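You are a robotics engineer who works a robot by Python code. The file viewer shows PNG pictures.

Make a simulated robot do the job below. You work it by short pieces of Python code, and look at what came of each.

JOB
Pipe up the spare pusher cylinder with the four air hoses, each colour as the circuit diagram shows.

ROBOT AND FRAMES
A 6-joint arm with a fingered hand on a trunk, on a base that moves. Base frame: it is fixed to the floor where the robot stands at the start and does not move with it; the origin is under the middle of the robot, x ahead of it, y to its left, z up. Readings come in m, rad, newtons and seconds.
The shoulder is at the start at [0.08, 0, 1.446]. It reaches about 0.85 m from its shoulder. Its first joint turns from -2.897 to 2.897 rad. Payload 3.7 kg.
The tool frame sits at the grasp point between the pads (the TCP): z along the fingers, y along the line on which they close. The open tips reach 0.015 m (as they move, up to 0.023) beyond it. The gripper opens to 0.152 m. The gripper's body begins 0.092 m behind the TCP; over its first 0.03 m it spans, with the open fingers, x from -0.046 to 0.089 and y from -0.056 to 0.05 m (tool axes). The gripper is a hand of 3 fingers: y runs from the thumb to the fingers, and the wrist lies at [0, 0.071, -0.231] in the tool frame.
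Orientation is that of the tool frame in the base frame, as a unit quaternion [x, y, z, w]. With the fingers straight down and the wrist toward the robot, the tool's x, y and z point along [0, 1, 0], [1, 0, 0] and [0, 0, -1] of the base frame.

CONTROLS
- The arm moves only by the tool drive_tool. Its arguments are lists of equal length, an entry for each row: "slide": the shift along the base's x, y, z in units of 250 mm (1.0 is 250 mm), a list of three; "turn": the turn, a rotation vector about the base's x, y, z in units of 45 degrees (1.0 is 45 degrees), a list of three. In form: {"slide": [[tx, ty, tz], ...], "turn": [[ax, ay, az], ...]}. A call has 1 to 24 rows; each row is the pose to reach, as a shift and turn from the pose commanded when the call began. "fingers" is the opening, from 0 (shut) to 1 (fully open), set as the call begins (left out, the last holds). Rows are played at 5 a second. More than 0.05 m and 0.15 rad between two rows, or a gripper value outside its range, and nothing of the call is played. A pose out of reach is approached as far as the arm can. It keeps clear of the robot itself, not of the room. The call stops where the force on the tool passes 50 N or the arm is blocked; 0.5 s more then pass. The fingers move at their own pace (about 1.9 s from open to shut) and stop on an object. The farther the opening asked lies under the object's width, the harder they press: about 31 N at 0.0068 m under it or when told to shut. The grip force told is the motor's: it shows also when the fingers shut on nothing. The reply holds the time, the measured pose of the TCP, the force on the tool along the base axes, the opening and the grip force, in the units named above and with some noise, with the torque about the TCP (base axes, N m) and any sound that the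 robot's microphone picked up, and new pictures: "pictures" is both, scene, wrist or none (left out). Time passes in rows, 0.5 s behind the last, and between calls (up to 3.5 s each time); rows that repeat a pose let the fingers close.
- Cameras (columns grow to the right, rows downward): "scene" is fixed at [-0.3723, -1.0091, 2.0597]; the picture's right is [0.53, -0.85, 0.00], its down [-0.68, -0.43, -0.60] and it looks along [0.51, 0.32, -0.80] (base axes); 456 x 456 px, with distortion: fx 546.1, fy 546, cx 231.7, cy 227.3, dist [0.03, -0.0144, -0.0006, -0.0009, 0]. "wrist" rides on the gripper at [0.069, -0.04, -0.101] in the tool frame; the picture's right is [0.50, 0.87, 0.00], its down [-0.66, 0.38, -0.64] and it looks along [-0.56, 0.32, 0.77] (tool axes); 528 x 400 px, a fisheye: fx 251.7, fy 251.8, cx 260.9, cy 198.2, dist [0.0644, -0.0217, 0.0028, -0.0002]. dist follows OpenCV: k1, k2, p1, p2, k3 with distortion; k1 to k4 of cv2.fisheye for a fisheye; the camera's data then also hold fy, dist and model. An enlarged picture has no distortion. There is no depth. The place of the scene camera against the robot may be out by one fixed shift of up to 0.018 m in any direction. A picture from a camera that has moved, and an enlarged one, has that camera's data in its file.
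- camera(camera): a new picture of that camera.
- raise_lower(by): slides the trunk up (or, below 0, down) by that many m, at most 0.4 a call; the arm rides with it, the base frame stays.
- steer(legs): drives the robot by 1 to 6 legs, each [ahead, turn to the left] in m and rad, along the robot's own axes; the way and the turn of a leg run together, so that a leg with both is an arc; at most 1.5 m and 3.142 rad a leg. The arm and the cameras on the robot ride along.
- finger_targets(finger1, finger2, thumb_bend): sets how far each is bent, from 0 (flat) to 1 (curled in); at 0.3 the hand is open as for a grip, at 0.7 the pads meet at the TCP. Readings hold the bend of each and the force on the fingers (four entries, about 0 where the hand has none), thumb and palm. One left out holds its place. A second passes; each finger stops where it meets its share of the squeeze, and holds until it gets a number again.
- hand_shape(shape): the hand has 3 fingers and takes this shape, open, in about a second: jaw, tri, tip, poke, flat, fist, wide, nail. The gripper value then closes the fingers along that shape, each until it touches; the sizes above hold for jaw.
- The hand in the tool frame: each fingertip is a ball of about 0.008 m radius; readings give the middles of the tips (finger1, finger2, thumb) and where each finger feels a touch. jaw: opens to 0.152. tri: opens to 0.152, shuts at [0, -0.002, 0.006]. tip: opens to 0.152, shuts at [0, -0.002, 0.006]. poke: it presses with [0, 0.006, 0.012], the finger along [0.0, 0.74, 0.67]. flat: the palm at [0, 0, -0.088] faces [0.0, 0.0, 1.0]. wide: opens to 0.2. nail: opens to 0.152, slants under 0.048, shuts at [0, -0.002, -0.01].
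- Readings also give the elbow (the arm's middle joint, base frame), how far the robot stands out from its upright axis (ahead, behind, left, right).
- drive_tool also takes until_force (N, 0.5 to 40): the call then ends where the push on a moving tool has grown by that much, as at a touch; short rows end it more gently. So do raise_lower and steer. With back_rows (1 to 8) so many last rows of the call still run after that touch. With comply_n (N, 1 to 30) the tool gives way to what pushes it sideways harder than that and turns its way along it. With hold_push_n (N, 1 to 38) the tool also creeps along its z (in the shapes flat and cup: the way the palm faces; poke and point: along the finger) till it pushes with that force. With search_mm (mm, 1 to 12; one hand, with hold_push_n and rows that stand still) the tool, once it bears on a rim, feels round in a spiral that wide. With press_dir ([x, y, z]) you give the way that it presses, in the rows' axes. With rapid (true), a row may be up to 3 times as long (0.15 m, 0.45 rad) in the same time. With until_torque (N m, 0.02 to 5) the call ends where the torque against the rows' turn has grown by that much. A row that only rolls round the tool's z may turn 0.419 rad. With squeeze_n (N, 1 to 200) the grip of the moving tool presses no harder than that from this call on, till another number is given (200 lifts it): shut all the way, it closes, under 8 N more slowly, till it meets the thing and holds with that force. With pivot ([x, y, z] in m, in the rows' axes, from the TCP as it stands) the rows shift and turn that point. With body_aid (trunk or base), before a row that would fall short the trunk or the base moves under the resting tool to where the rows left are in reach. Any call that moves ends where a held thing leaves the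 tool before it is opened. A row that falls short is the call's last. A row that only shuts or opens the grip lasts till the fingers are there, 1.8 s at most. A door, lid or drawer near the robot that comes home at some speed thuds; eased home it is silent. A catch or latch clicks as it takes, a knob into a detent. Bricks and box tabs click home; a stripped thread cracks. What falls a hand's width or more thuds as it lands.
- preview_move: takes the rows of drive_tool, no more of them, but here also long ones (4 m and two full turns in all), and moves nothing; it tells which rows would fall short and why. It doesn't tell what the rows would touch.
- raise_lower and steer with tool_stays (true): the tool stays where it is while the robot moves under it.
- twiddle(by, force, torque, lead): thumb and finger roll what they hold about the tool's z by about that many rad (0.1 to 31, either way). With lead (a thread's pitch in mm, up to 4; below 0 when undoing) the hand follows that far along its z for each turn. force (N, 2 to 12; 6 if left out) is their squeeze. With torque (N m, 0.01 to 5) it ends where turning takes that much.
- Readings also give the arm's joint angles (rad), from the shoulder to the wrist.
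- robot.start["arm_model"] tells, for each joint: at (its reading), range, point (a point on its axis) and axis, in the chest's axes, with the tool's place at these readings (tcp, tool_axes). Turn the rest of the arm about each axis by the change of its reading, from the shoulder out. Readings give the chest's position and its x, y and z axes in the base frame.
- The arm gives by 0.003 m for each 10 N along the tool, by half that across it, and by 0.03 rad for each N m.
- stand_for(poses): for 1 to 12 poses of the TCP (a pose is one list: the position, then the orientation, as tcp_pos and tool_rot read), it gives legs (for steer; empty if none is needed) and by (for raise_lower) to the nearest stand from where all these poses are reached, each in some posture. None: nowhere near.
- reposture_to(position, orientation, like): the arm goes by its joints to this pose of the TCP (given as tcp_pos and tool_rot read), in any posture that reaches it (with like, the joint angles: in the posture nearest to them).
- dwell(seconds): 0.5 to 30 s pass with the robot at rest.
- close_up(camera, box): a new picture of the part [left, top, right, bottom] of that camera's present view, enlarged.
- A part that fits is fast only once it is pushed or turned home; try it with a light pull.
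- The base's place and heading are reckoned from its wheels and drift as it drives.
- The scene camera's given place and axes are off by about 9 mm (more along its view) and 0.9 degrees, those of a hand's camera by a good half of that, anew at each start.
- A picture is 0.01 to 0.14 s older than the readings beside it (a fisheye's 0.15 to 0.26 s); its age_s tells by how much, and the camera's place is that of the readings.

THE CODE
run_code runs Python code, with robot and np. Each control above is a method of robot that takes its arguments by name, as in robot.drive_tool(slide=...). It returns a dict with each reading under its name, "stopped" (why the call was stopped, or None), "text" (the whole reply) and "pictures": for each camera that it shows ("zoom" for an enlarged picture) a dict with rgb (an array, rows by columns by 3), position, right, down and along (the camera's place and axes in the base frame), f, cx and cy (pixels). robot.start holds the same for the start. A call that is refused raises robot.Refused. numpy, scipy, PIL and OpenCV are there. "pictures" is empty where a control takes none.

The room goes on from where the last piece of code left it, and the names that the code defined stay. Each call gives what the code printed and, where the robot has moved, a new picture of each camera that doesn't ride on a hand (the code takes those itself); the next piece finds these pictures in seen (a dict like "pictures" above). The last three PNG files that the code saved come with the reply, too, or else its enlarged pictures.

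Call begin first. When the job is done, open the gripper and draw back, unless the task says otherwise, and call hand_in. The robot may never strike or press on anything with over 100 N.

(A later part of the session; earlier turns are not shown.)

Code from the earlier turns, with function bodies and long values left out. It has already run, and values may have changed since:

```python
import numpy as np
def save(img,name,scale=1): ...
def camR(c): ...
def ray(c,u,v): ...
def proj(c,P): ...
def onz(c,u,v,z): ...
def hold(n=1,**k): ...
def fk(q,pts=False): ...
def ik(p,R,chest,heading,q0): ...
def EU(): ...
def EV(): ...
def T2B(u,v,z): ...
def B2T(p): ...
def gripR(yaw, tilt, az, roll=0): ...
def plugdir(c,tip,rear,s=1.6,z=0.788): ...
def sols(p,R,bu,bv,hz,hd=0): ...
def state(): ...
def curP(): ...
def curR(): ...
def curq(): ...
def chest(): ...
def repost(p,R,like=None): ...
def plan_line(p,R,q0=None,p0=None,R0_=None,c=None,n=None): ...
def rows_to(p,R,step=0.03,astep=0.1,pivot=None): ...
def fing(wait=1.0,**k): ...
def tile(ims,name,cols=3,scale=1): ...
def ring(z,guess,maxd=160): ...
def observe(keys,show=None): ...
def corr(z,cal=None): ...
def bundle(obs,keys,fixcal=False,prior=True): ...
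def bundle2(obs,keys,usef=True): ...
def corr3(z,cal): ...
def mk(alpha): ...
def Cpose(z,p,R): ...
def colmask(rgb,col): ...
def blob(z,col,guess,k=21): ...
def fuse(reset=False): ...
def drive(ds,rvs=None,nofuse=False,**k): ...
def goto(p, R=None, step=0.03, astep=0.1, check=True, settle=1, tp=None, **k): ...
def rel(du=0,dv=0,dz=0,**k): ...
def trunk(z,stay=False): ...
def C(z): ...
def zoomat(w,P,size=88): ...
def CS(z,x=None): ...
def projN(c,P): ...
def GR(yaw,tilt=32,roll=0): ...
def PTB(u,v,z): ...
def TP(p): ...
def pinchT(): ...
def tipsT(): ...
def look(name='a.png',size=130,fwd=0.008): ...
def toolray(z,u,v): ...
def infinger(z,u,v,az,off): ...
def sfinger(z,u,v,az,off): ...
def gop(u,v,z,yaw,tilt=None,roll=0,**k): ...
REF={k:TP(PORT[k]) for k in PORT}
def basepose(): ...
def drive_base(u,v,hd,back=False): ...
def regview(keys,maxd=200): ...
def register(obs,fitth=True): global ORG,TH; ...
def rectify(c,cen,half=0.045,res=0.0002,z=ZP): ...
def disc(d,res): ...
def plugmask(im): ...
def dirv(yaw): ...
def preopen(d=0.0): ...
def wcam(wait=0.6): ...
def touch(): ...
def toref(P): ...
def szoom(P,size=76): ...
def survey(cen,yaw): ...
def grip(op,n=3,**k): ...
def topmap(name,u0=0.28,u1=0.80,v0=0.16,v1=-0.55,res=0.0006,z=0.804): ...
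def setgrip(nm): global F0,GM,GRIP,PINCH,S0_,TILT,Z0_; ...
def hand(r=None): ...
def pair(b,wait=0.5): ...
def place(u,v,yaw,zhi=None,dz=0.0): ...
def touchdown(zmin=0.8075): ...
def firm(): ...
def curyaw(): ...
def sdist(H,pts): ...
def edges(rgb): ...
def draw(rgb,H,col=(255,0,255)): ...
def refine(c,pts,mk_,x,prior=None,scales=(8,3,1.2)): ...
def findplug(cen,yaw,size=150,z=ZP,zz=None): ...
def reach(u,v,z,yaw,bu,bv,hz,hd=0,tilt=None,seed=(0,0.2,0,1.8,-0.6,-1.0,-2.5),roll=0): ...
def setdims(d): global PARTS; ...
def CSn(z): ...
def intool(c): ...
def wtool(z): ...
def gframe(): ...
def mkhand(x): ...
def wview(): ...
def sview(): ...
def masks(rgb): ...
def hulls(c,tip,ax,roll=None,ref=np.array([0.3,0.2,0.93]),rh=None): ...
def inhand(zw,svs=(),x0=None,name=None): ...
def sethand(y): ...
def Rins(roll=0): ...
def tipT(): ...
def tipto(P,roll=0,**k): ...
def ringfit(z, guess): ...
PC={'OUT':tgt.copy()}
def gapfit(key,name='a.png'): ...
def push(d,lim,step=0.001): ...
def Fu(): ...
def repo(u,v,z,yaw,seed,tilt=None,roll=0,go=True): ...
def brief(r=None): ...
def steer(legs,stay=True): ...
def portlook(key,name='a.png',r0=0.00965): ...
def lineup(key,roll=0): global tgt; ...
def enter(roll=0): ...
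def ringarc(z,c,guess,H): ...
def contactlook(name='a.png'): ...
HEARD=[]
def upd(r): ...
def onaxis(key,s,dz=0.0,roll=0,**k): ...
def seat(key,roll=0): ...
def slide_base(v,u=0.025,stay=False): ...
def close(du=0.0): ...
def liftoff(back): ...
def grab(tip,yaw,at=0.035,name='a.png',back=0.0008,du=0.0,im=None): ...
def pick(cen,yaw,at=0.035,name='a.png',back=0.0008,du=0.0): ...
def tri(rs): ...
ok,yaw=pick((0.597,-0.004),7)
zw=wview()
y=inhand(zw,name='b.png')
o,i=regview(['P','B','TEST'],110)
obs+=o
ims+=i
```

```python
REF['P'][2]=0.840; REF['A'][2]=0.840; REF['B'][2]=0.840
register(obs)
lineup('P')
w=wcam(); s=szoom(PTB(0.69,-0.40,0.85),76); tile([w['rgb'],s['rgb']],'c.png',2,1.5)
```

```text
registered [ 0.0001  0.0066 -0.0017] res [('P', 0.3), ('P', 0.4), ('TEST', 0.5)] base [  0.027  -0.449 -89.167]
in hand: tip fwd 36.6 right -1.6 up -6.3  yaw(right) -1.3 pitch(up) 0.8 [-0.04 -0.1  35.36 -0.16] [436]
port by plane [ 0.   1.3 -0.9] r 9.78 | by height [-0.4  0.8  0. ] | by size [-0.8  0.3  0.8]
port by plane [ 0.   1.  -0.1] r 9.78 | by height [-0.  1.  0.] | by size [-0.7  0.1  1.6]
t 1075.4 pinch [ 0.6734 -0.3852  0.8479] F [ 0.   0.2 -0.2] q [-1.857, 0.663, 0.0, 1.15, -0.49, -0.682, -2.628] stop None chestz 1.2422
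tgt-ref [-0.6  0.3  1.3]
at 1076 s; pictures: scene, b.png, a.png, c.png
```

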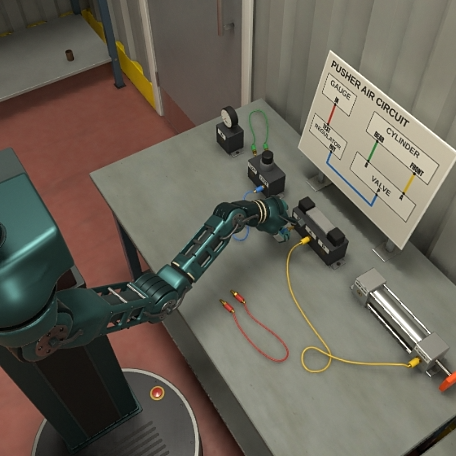

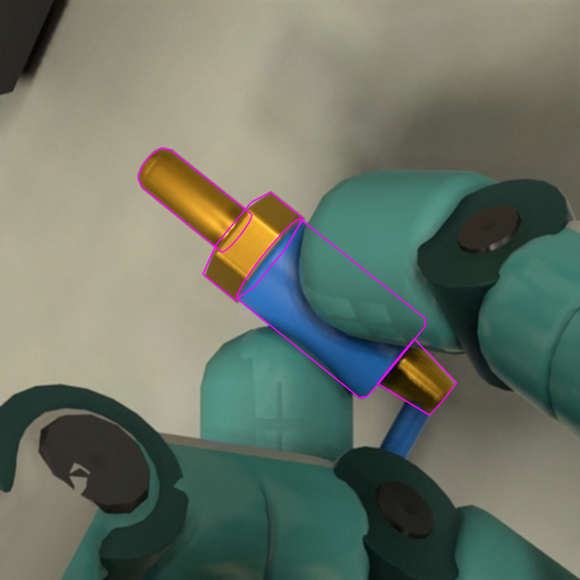

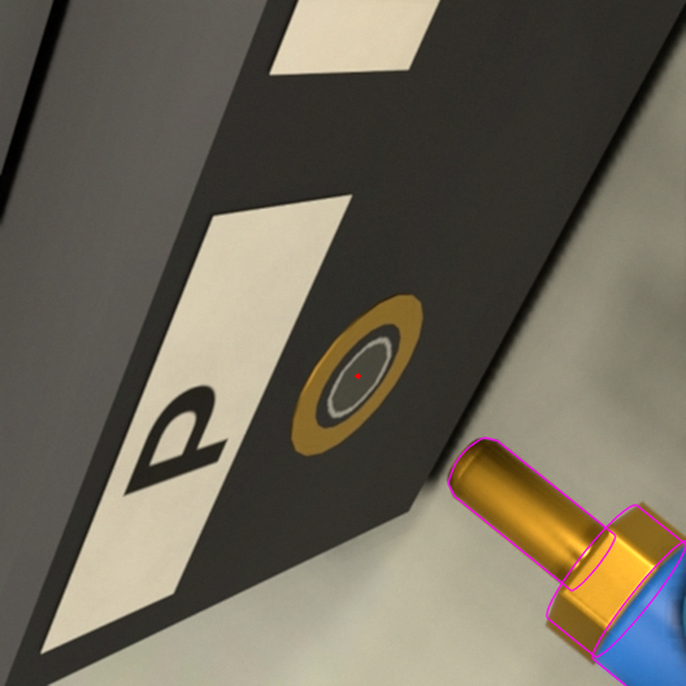

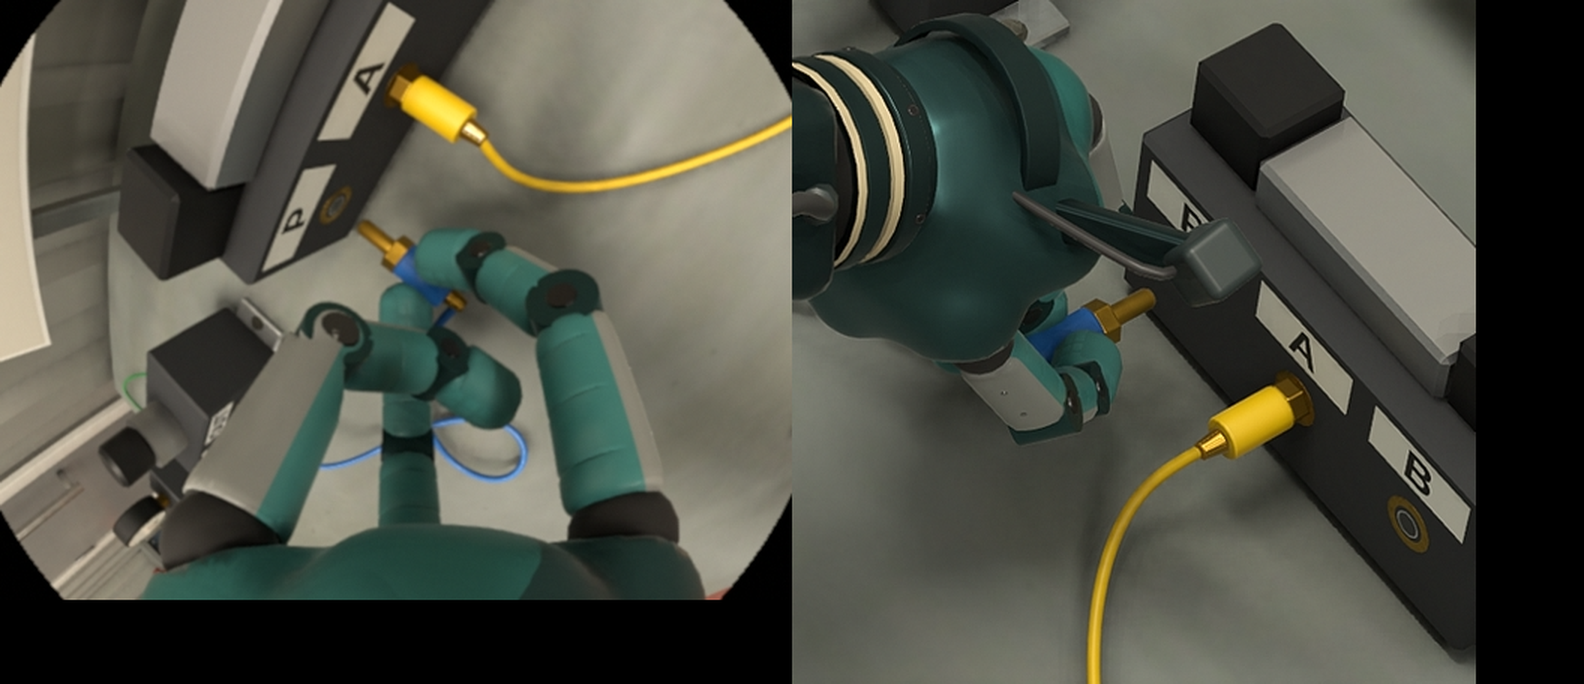

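```python
tgt=REF['P']+np.array([-0.4,0.5,0.8])/1000; PC['P']=tgt.copy()
ok=enter(); print(ok,Fu())
```

```text
pinch read [-30.2   0.6   6.4] 
bend [0.68, 0.66, 1.0] ff [8.7, 8.8] 0.0 f1 [1.7 9.8 1.1] f2 [  0.4 -12.3   2.3] F [-3.4  0.1  0. ] touch: [[0.0061, 0.0077, 0.0087], [-0.0074, 0.0079, 0.0105], -]
pinch read [-24.   -0.1   6.5] 
bend [0.68, 0.67, 1.0] ff [8.7, 8.7] 0.0 f1 [ 2.1  9.9 -0.6] f2 [  1.1 -11.8   1. ] F [-4.3  0.2  0.4] touch: [[0.0054, 0.0085, 0.01], [-0.0064, 0.0079, 0.0104], -]
True -4.698484997256058
at 1084 s; pictures: scene, a.png
```

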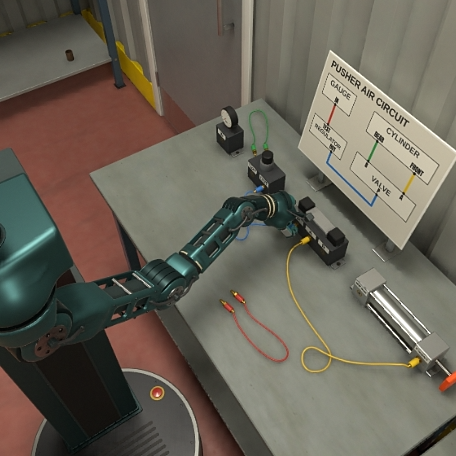

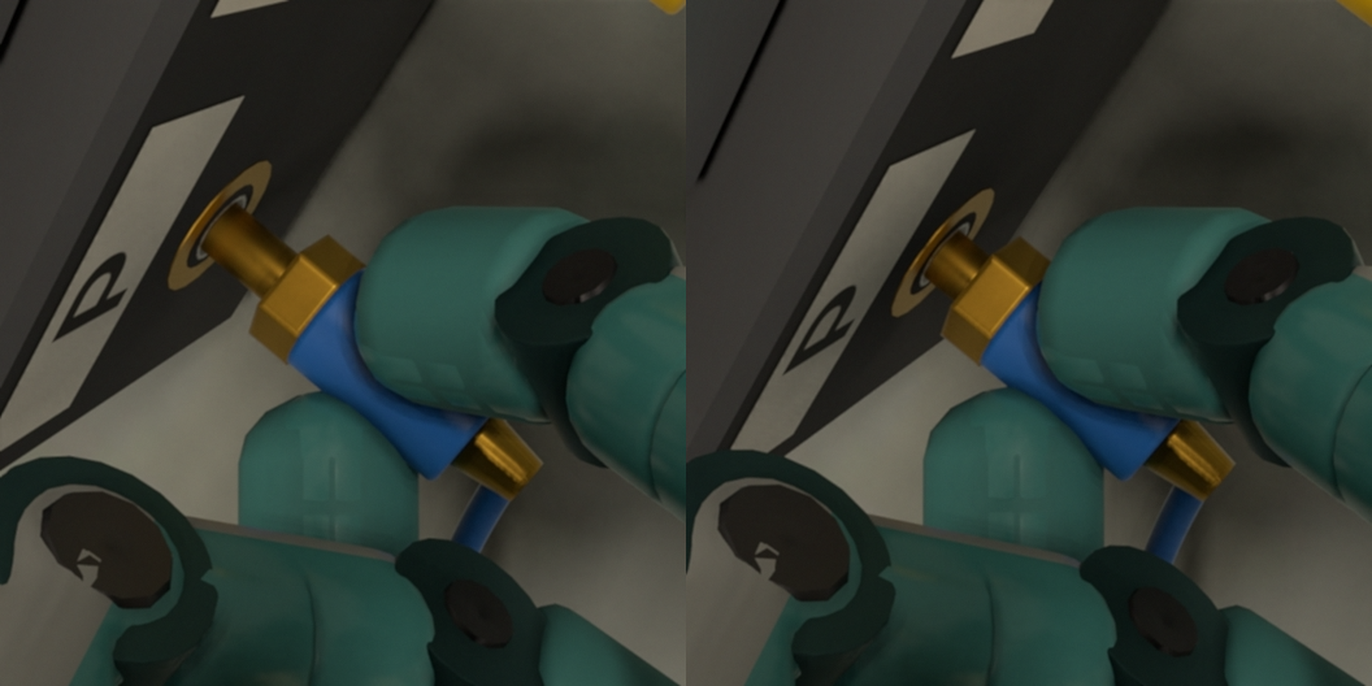

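```python
snap=seat('P'); print('snap',snap)
```

```text
bend [0.61, 0.61, 1.0] ff [0.0, 0.0] 0.0 f1 [-5.1 22.2  0.1] f2 [ -4.7 -21.8  -0.4] F [0.  0.2 0.1] None
gap 4.4 mm [-0.5 -0.9  0.2  2.3] 347
bend [0.69, 0.69, 1.0] ff [8.6, 8.2] 0.0 f1 [2.9 9.1 0.7] f2 [ 3.5 -8.9  0.3] F [-2.  0. -0.] touch: [[0.0027, 0.0045, 0.0079], [-0.003, 0.004, 0.0087], -]
pinch read [-44.5   0.9   0.1] 
bend [0.69, 0.69, 1.0] ff [9.0, 8.3] 0.0 f1 [2.9 9.1 0.7] f2 [ 3.5 -8.9  0.3] F [-7.2  0.2  0. ] touch: [[0.0041, 0.0035, 0.0085], [-0.002, 0.0055, 0.008], -]
pinch read [-41.4   0.8  -0.8] 
bend [0.68, 0.69, 1.0] ff [9.0, 8.4] 0.0 f1 [2.9 9.1 0.7] f2 [ 2.8 -8.4  0.9] F [-10.8   0.2   0.2] touch: [[0.0048, 0.005, 0.0086], [-0.0036, 0.0046, 0.0081], -]
pinch read [-40.7   0.7  -1.7] 
bend [0.68, 0.69, 1.0] ff [9.1, 8.6] 0.1 f1 [1.3 9.9 1. ] f2 [ 2.8 -8.4  0.9] F [-13.4  -0.3  -0.2] touch: [[0.0036, 0.0052, 0.0078], [-0.0024, 0.004, 0.0073], -]
   >>> heard: snap
pinch read [-36.3   1.6  -0.6] 
bend [0.68, 0.7, 1.0] ff [9.0, 8.6] 0.1 f1 [1.3 9.9 1. ] f2 [ 2.8 -8.4  0.9] F [-12.1   0.5   0.1] touch: [[0.0042, 0.005, 0.0073], [-0.0035, 0.0032, 0.0081], -]
pinch read [-36.8   0.8   0.4] 
bend [0.68, 0.68, 1.0] ff [11.2, 9.5] 0.1 f1 [2.8 9.  2.1] f2 [ 3.7 -8.7  1.5] F [-16.   -1.3   2.3] touch: [[0.0052, 0.0031, 0.0105], [-0.0043, 0.0028, 0.0103], -]
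pull 6.1 N
gap -1.3 mm [ 0.3 -0.2 -0.9  0.8] 270
snap True
at 1114 s; pictures: scene, b.png, a.png, c.png
```

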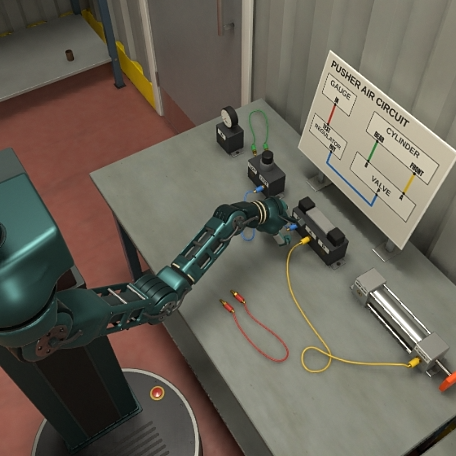

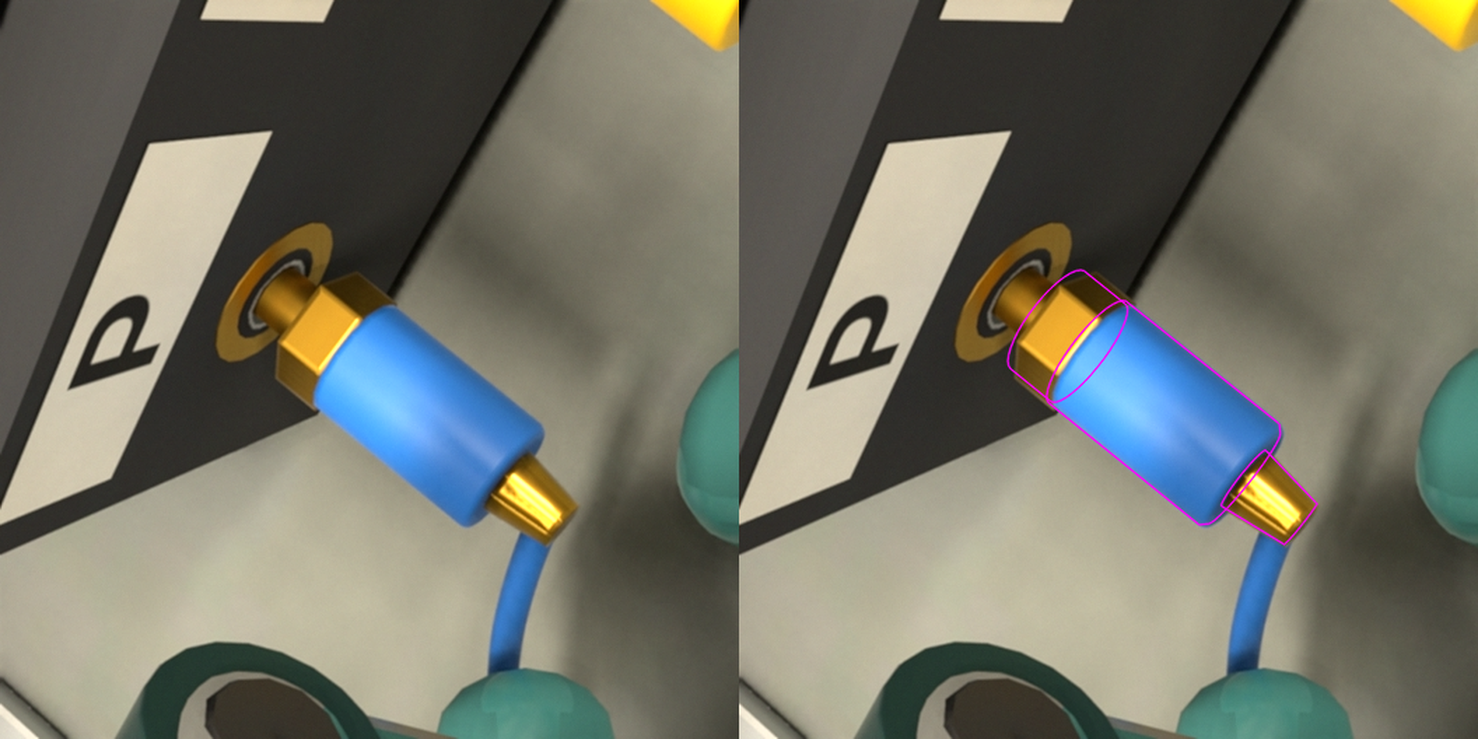

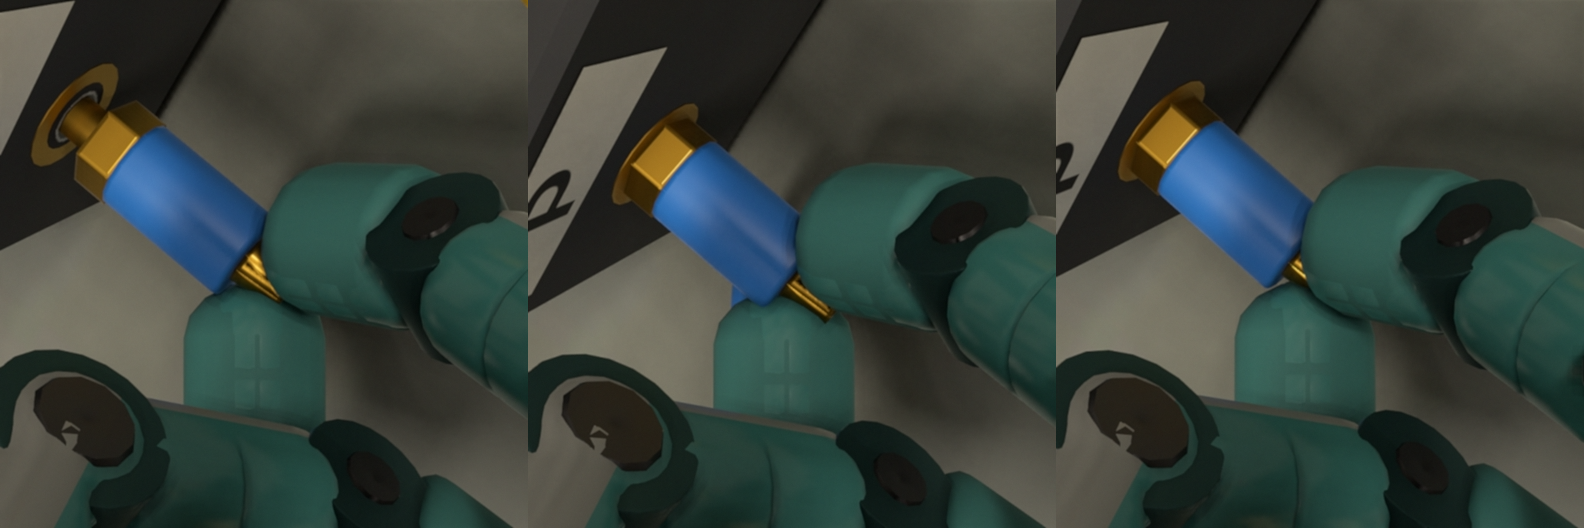

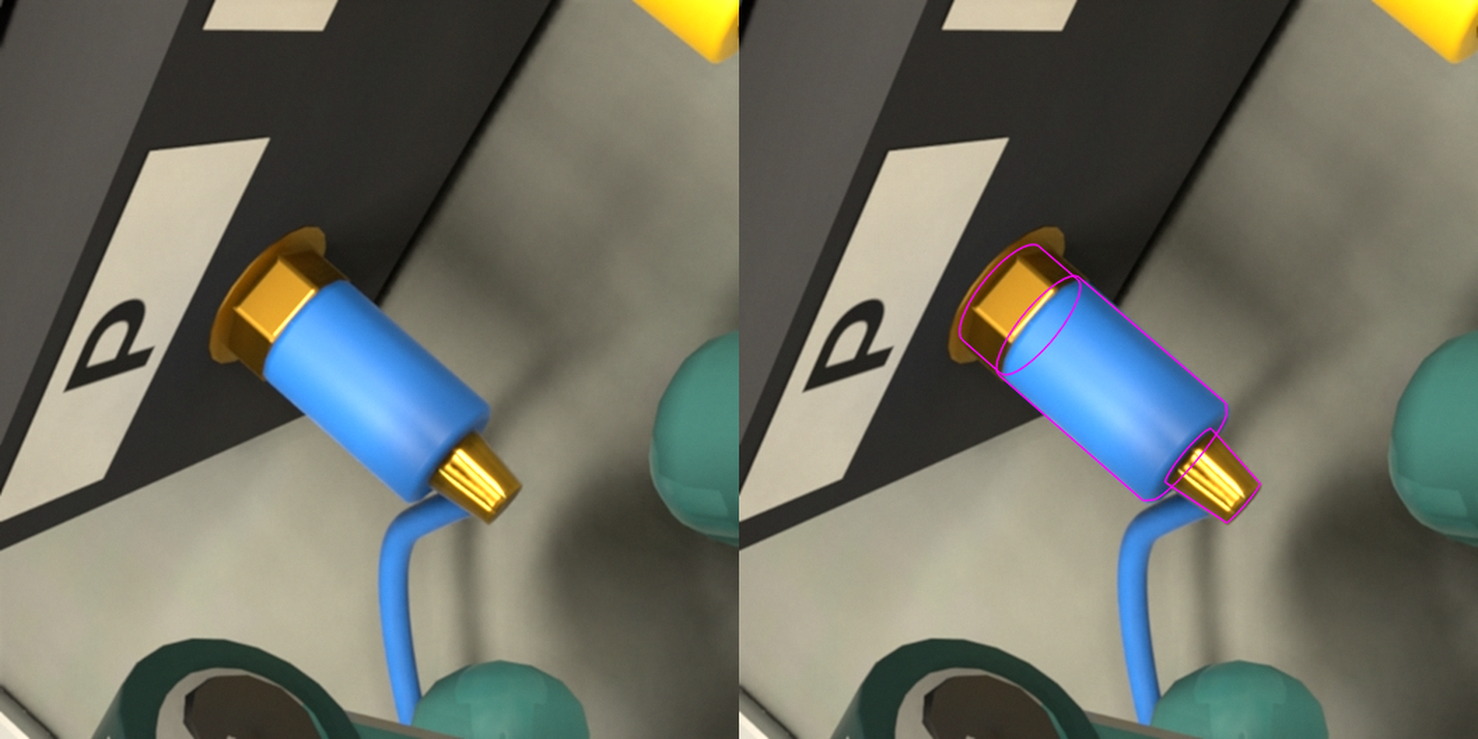

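```python
rel(dz=0.04,du=-0.015,step=0.01); brief()
gop(0.58,-0.42,1.0,-10,step=0.02); brief()
a=szoom(PTB(0.62,-0.32,0.82),110)['rgb']
gop(0.58,-0.30,0.95,-10,step=0.02); w=wcam(); z=zoomat(w,PTB(0.65,-0.35,0.82),170)
tile([a,z['rgb']],'a.png',2,1.4)
```

```text
t 1115.9 pinch [ 0.6606 -0.3839  0.8865] F [-0.2  0.1  0.1] q [-1.864, 0.632, 0.0, 1.349, -0.401, -0.81, -2.752] stop None chestz 1.2427
t 1118.1 pinch [ 0.5801 -0.4197  1.    ] F [-0.2  0.1  0.1] q [-1.908, 0.618, 0.0, 1.89, -0.503, -1.36, -2.836] stop None chestz 1.2427
at 1121 s; pictures: scene, a.png
```

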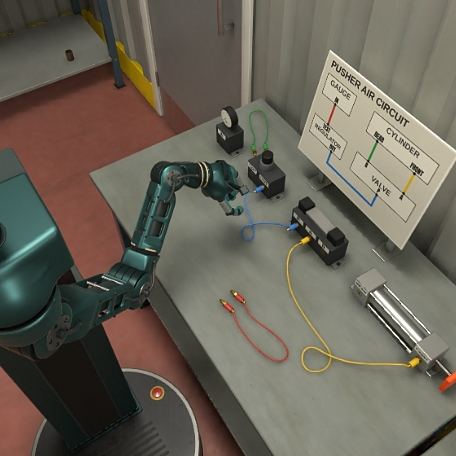

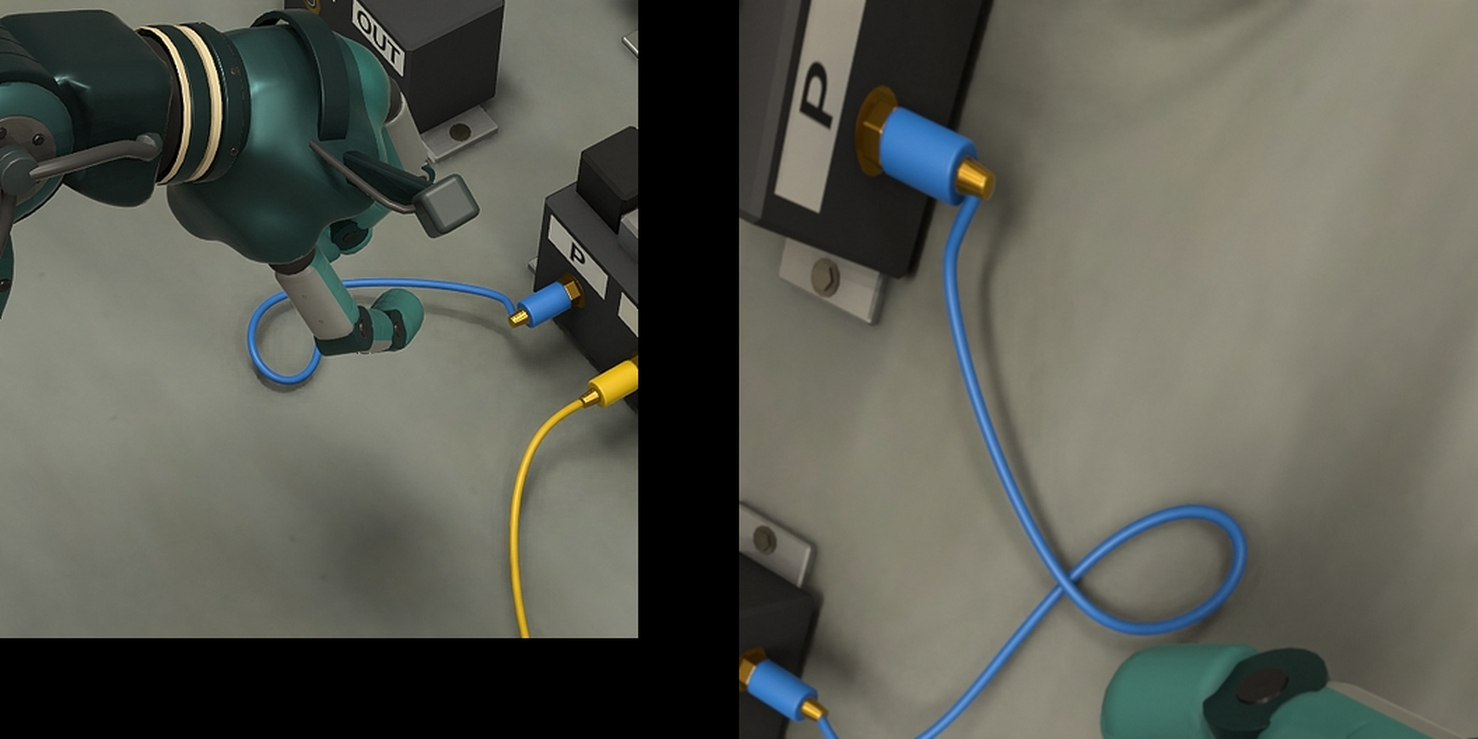

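```python
seedP=(-1.6,0.5,0,1.6,0.6,-1.0,1.5)
for sv in (-0.65,-0.72,-0.80,-0.9):
  for hz in (1.24,1.30):
    print(sv,hz,reach(0.433,-0.484,0.812,101,0.027,sv,hz,-90,seed=seedP),'|',reach(0.44,-0.51,0.845,101,0.027,sv,hz,-90,seed=seedP),'|',reach(0.45,-0.50,1.05,90,0.027,sv,hz,-90,seed=seedP))
seedP2=(-1.2,0.5,0,1.4,0.6,-0.8,2.5)
for sv in (0.15,0.2,0.25,0.3):
  for hz in (1.20,1.24):
    print(sv,hz,reach(0.70,0.01,0.846,0,0.027,sv,hz,-90,seed=seedP2),'|',reach(0.61,0.0,0.885,5,0.027,sv,hz,-90,seed=seedP2))
print(robot.start['arm_model'])
```

```text
-0.65 1.24 [-1.74  0.46  1.38  1.24 -1.68  1.82] e=0.000 el=0.95 | [-1.68  0.49  1.45  1.27 -1.77  1.9 ] e=0.000 el=0.96 | [-1.71  0.76  1.83  1.27 -1.8   2.59] e=0.000 el=1.02
-0.65 1.3 [-1.74  0.46  1.16  1.22 -1.6   1.6 ] e=0.000 el=1.01 | [-1.68  0.47  1.27  1.24 -1.7   1.7 ] e=0.000 el=1.01 | [-1.71  0.64  1.8   1.24 -1.75  2.43] e=0.000 el=1.05
-0.72 1.24 [-1.89  0.52  1.28  1.2  -1.53  1.83] e=0.000 el=0.96 | [-1.83  0.53  1.38  1.22 -1.62  1.92] e=0.000 el=0.96 | [-1.86  0.79  1.76  1.14 -1.71  2.58] e=0.000 el=1.03
-0.72 1.3 [-1.89  0.52  1.04  1.22 -1.45  1.61] e=0.000 el=1.02 | [-1.83  0.51  1.19  1.22 -1.55  1.72] e=0.000 el=1.02 | [-1.86  0.67  1.73  1.12 -1.64  2.44] e=0.000 el=1.05
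-0.8 1.24 [-2.05  0.63  1.07  1.18 -1.35  1.8 ] e=0.000 el=0.99 | [-1.99  0.62  1.22  1.17 -1.45  1.9 ] e=0.000 el=0.98 | [-2.03  0.85  1.61  1.   -1.58  2.54] e=0.000 el=1.04
-0.8 1.3 [-2.05  0.67  0.78  1.24 -1.26  1.55] e=0.000 el=1.05 | [-1.99  0.62  1.    1.2  -1.37  1.69] e=0.000 el=1.04 | [-2.03  0.74  1.58  1.01 -1.5   2.42] e=0.000 el=1.07
-0.9 1.24 [-2.21  0.93  0.46  1.27 -1.09  1.55] e=0.000 el=1.07 | [-2.16  0.82  0.83  1.17 -1.22  1.79] e=0.000 el=1.03 | [-2.2   0.98  1.31  0.89 -1.38  2.47] e=0.000 el=1.08
-0.9 1.3 [-2.22  0.94  0.24  1.4  -0.97  1.28] e=0.017 el=1.13 | [-2.16  0.96  0.3   1.33 -1.1   1.39] e=0.000 el=1.13 | [-2.2   0.88  1.28  0.91 -1.29  2.36] e=0.000 el=1.11
0.15 1.2 [-1.45  0.7   1.23  0.17 -0.71  2.97] e=0.000 el=0.96 | [-1.37  0.51  1.76  0.31 -1.08  2.89] e=0.000 el=0.92
0.15 1.24 [-1.45  0.68  1.12  0.2  -0.58  2.93] e=0.000 el=1.00 | [-1.37  0.45  1.69  0.34 -0.96  2.84] e=0.000 el=0.95
0.2 1.2 [-1.35  0.73  1.17  0.31 -0.71  2.82] e=0.000 el=0.97 | [-1.25  0.54  1.7   0.43 -1.08  2.78] e=0.000 el=0.92
0.2 1.24 [-1.35  0.71  1.06  0.38 -0.58  2.75] e=0.000 el=1.00 | [-1.25  0.48  1.63  0.47 -0.97  2.72] e=0.000 el=0.95
0.25 1.2 [-1.26  0.78  1.07  0.46 -0.7   2.67] e=0.000 el=0.98 | [-1.15  0.58  1.61  0.55 -1.08  2.68] e=0.000 el=0.93
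0.25 1.24 [-1.26  0.76  0.95  0.55 -0.58  2.56] e=0.000 el=1.02 | [-1.15  0.53  1.53  0.59 -0.98  2.6 ] e=0.000 el=0.96
0.3 1.2 [-1.17  0.85  0.93  0.62 -0.68  2.49] e=0.000 el=1.00 | [-1.05  0.65  1.49  0.65 -1.08  2.56] e=0.000 el=0.95
0.3 1.24 [-1.17  0.85  0.77  0.75 -0.56  2.33] e=0.000 el=1.04 | [-1.05  0.6   1.41  0.7  -0.99  2.48] e=0.000 el=0.98
{'at': [-0.06231, 0.87563, 0.0, 0.43773, 0.04433, -2.0101, 0.06667], 'range': [[-2.86234, 2.86234], [-1.15192, 2.16421], [0.0, 0.0], [0.03491, 2.56563], [-2.86234, 2.86234], [-2.00713, 0.95993], [-3.00197, 3.00197]], 'point': [[0.0799, 0.0, 0.0983], [0.0799, 0.0, 0.0001], [0.1584, 0.0049, -0.0655], [0.3639, 0.0177, -0.1916], [0.4358, 0.0222, -0.2469], [0.6076, 0.0329, -0.2922], [0.5626, 0.0329, -0.3458]], 'axis': [[0.0, 0.0, -1.0], [0.0623, -0.9981, 0.0], [0.0, 0.0, 0.0], [0.0623, -0.9981, 0.0], [0.9651, 0.0603, -0.2547], [0.051, -0.9978, -0.0429], [-0.6428, 0.0001, -0.7661]], 'slides': [False, False, False, False, False, False, False], 'tcp': [0.5369, 0.033, -0.5228], 'tool_axes': [[0.0001, 1.0, 0.0], [1.0, -0.0001, 0.0], [0.0, 0.0, -1.0]]}
at 1121 s; pictures: none, as the robot has not moved
```

```python
gop(0.55,-0.36,1.06,-10,step=0.02); trunk(1.32); brief()
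slide_base(-0.63,0.025)
repo(0.50,-0.56,1.10,70,seedP,go=False)
```

```text
t 1123.9 pinch [ 0.5496 -0.3599  1.1359] F [-0.1  0.  -0.2] q [-2.072, 0.747, 0.0, 1.927, -0.641, -1.546, -2.854] stop None chestz 1.3169
t 1126.5 pinch [ 0.5502 -0.5477  1.1363] F [-0.1  0.  -0.2] q [-2.072, 0.749, 0.0, 1.929, -0.641, -1.548, -2.854] stop None chestz 1.3174
base [  0.022  -0.631 -90.657]
q [-1.54  0.69  0.    1.86  1.12 -1.69  2.58] joint path u 0.501 0.645 v -0.579 -0.442 z 1.108 1.254
at 1126 s; pictures: scene
```

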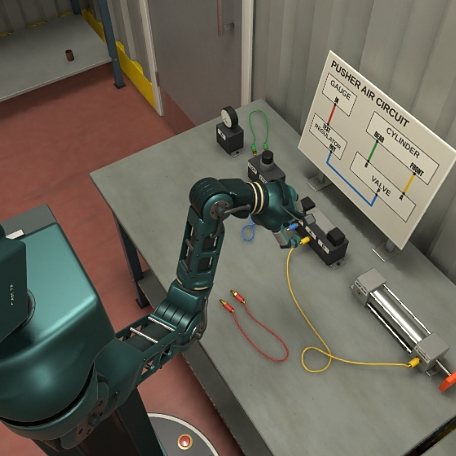

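```python
repo(0.50,-0.56,1.10,70,seedP)
gop(0.45,-0.51,1.0,98,step=0.02); trunk(1.27); brief()
gop(0.44,-0.51,0.89,100,step=0.015); 
w=wcam(); z=zoomat(w,PTB(0.45,-0.475,0.807),170); tile([w['rgb'],z['rgb']],'a.png',2,1.4)
t2,y2,im2=findplug((0.431,-0.475),101); t1,y1,im1=findplug((0.468,-0.468),101); tile([im2,im1],'b.png',2)
```

```text
q [-1.54  0.69  0.    1.86  1.12 -1.69  2.58] joint path u 0.501 0.645 v -0.579 -0.442 z 1.108 1.254
t 1133.0 pinch [ 0.5001 -0.56    1.1002] F [-0.1  0.  -0.2] q [-1.545, 0.689, 0.0, 1.859, 1.121, -1.691, 2.58] stop None chestz 1.3179
t 1136.1 pinch [ 0.4503 -0.5083  0.9526] F [-0.1  0.  -0.2] q [-1.641, 0.583, 0.0, 1.593, 1.318, -1.826, 2.128] stop None chestz 1.2719
plug tip [ 425.2 -447. ] yaw 103.7 score 2320 inliers 213
plug tip [ 463.5 -439. ] yaw 102.1 score 2287 inliers 289
at 1139 s; pictures: scene, a.png, b.png
```

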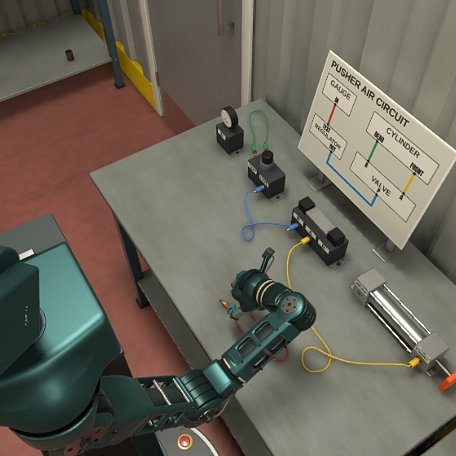

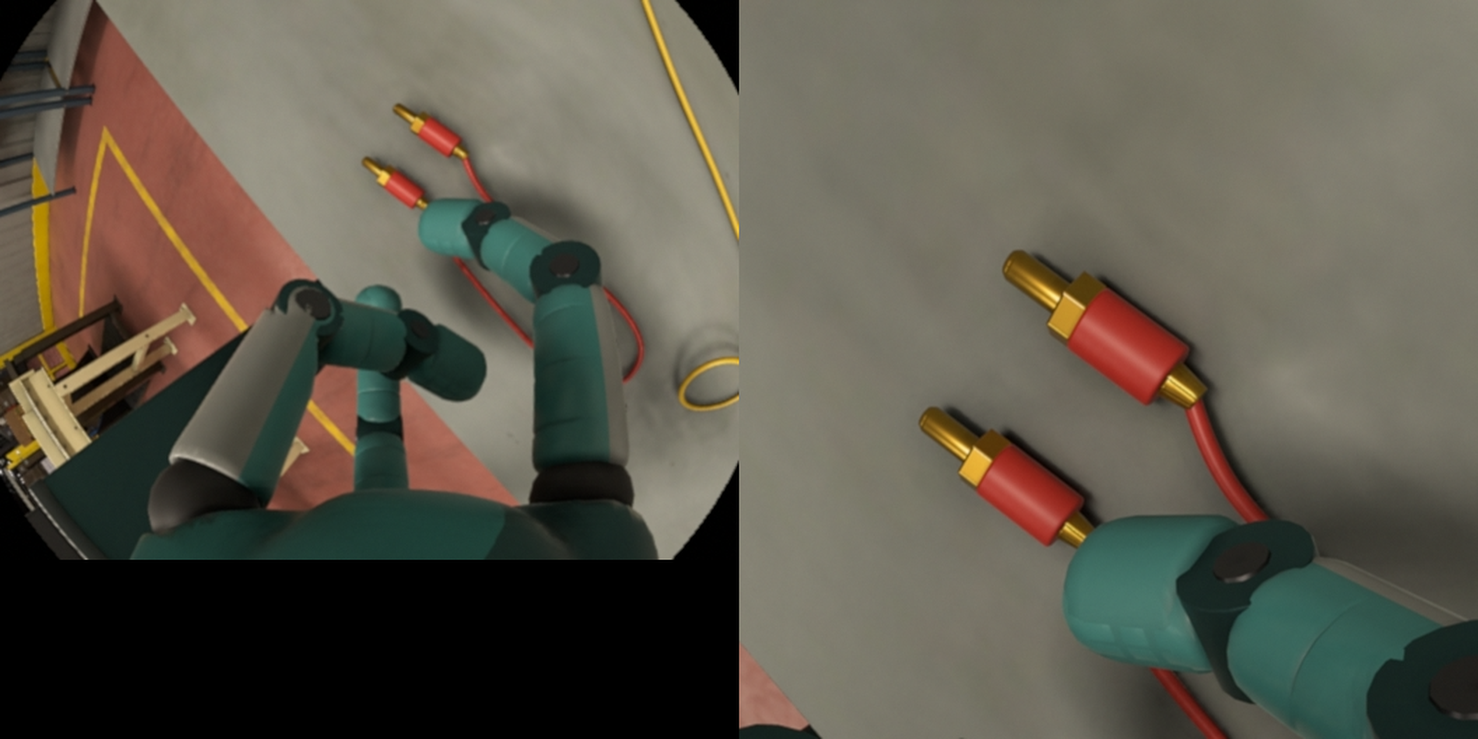

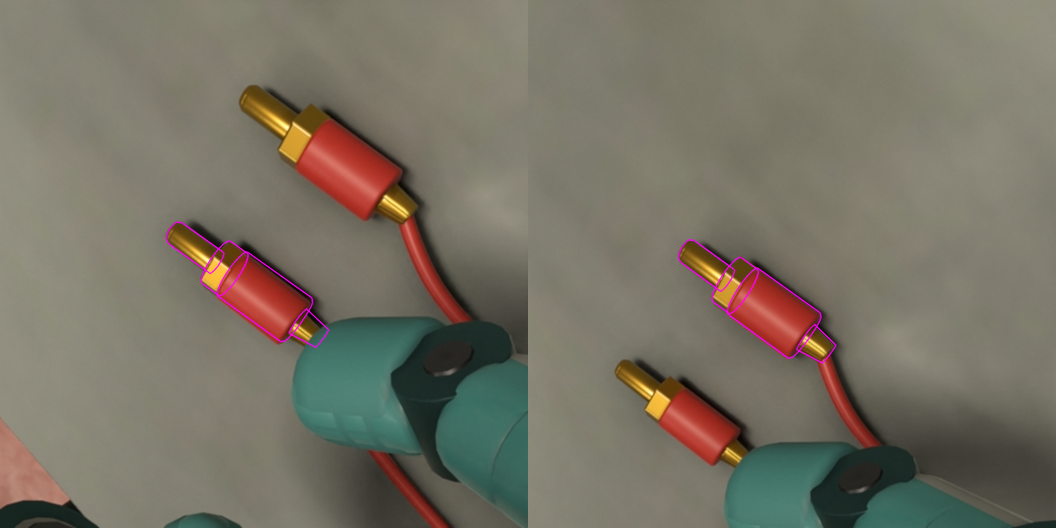

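```python
tip,yaw,im=survey(t2-dirv(y2)*0.026,y2)
pair(0.63)
ok=grab(tip,yaw,0.035,'a.png',im=im); brief()
```

```text
plug tip [ 425.3 -446.4] yaw 105.0 score 2276 inliers 210
bend [0.63, 0.63, 1.0] ff [1.4, 0.6] 0.0 f1 [-2.  18.1  0.4] f2 [ -2.3 -19.3   0. ] F [ 0.8 -0.   2. ] touch: [[0.0139, 0.0141, 0.0158], [-0.0162, 0.0144, 0.0149], -]
down at [ 0.4342 -0.4805  0.811 ]
bend [0.64, 0.62, 1.0] ff [0.8, 0.0] 0.0 f1 [-2.5 17.7  0.6] f2 [ -4.1 -20.9   0.5] F [ 0.6 -0.   1.6] touch: [[0.0133, 0.0138, 0.0162], -, -]
bend [0.65, 0.67, 1.0] ff [1.3, 1.0] 0.1 f1 [-0.7 15.6  1.4] f2 [  0.5 -11.9  -0.9] F [ 0.4  0.3 -0.3] touch: [[0.0087, 0.009, 0.0103], [-0.0051, 0.009, 0.0077], -]
bend [0.65, 0.67, 1.0] ff [5.0, 3.6] 0.0 f1 [-0.4 14.9  1.9] f2 [  2.3 -11.5   1.9] F [-0.1 -0.2  2.6] touch: [[0.0098, 0.0103, 0.0128], [-0.0044, 0.008, 0.0089], -]
bend [0.64, 0.67, 1.0] ff [2.5, 2.7] 0.0 f1 [-1.1 14.7  2.6] f2 [  2.3 -11.5   1.9] F [ 0.1  0.  -0.4] touch: [[0.0089, 0.0088, 0.0113], [-0.0048, 0.0084, 0.0091], -]
held True
t 1161.2 pinch [ 0.4342 -0.4805  0.8198] F [-0.4 -0.  -0.2] q [-1.709, 0.506, 0.0, 1.21, 1.241, -1.742, 1.667] stop None chestz 1.2718
at 1161 s; pictures: scene, a.png
```

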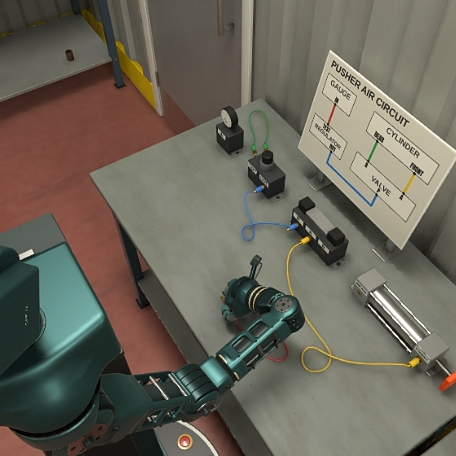

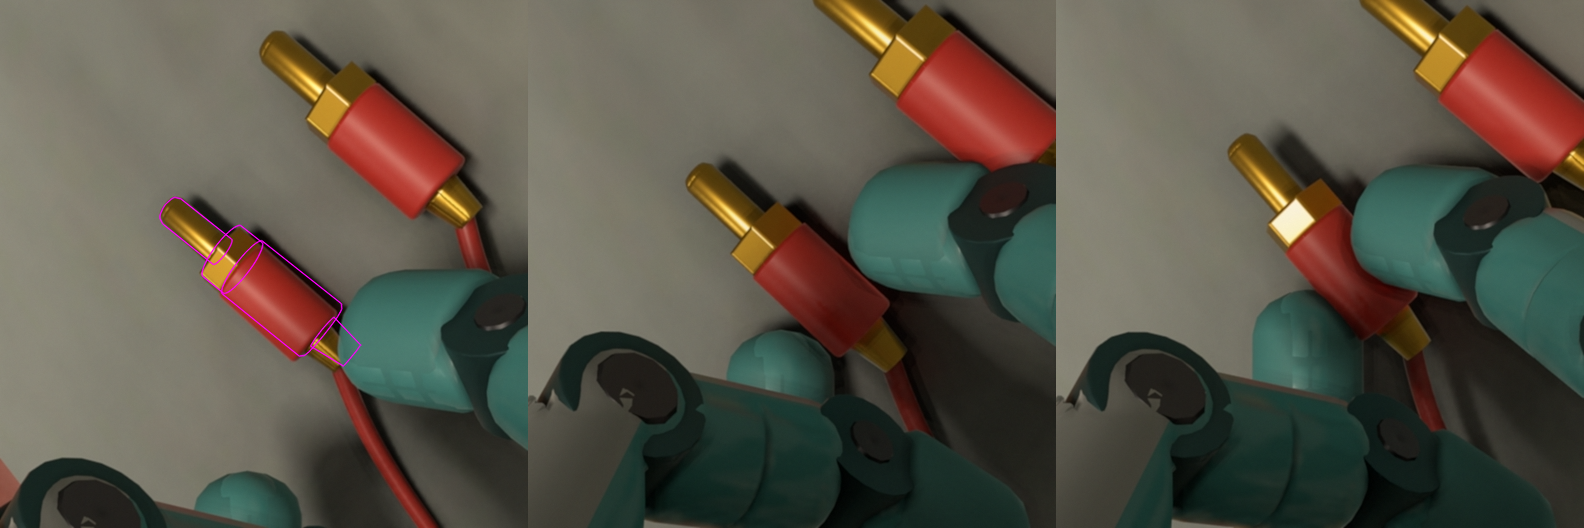

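```python
rel(dz=0.03,step=0.008); firm(); zw=wview(); y=inhand(zw,name='b.png'); sethand(y); brief()
```

```text
bend [0.66, 0.69, 1.0] ff [11.8, 12.4] 0.1 f1 [ 0.9 12.7  0.9] f2 [  1.6 -10.5   0.2] F [-0.2 -0.5 -0.3] touch: [[0.0079, 0.0082, 0.0087], [-0.0048, 0.0066, 0.0074], -]
in hand: tip fwd 37.1 right 4.6 up -4.8  yaw(right) 5.5 pitch(up) -0.3 [-0.01 -0.02  9.16 -0.04] [477]
t 1166.1 pinch [ 0.4339 -0.4804  0.8497] F [-0.  -0.2 -0.4] q [-1.709, 0.513, 0.0, 1.307, 1.26, -1.775, 1.768] stop None chestz 1.2718
at 1166 s; pictures: scene, b.png
```

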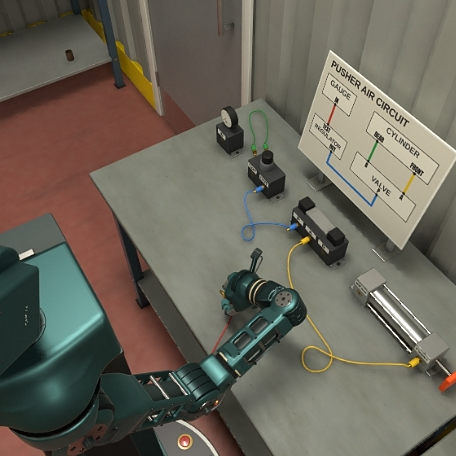

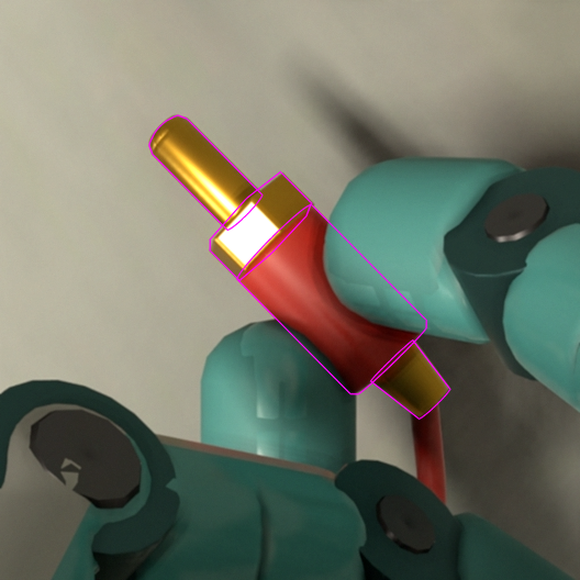

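```python
a=szoom(PTB(0.42,-0.55,0.82),130)['rgb']; w=wcam(); tile([a,w['rgb']],'a.png',2,1.4)
```

```text
at 1170 s; pictures: scene, a.png
```

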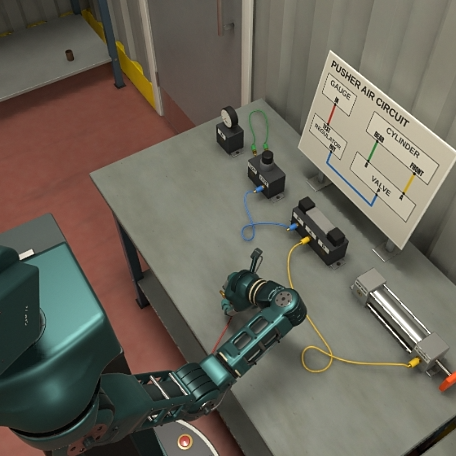

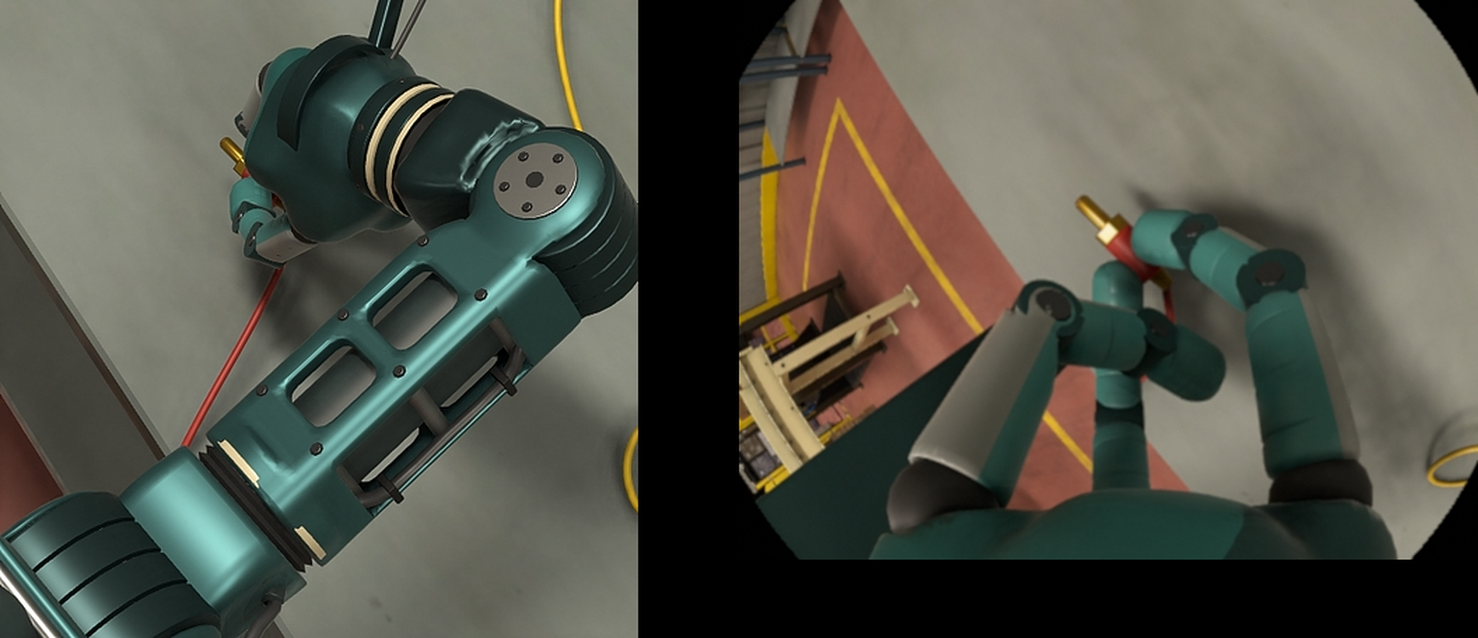

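```python
a=robot.close_up(camera='scene',box=[170,350,270,450])['pictures']['zoom']['rgb']
b=robot.close_up(camera='scene',box=[190,380,240,430])['pictures']['zoom']['rgb']
tile([np.clip(a*1.5,0,255).astype(np.uint8),np.clip(b*1.5,0,255).astype(np.uint8)],'a.png',2,1.5); state(); hand(); print(HEARD)
```

```text
bend [0.67, 0.69, 1.0] ff [10.0, 10.3] 0.0 f1 [ 1.5 12.   1. ] f2 [  1.6 -10.5   0.2] F [-0.2  0.3 -0.3] touch: [[0.0067, 0.0087, 0.0086], [-0.0045, 0.0084, 0.0089], -]
['heard: snap']
at 1173 s; pictures: scene, a.png
```

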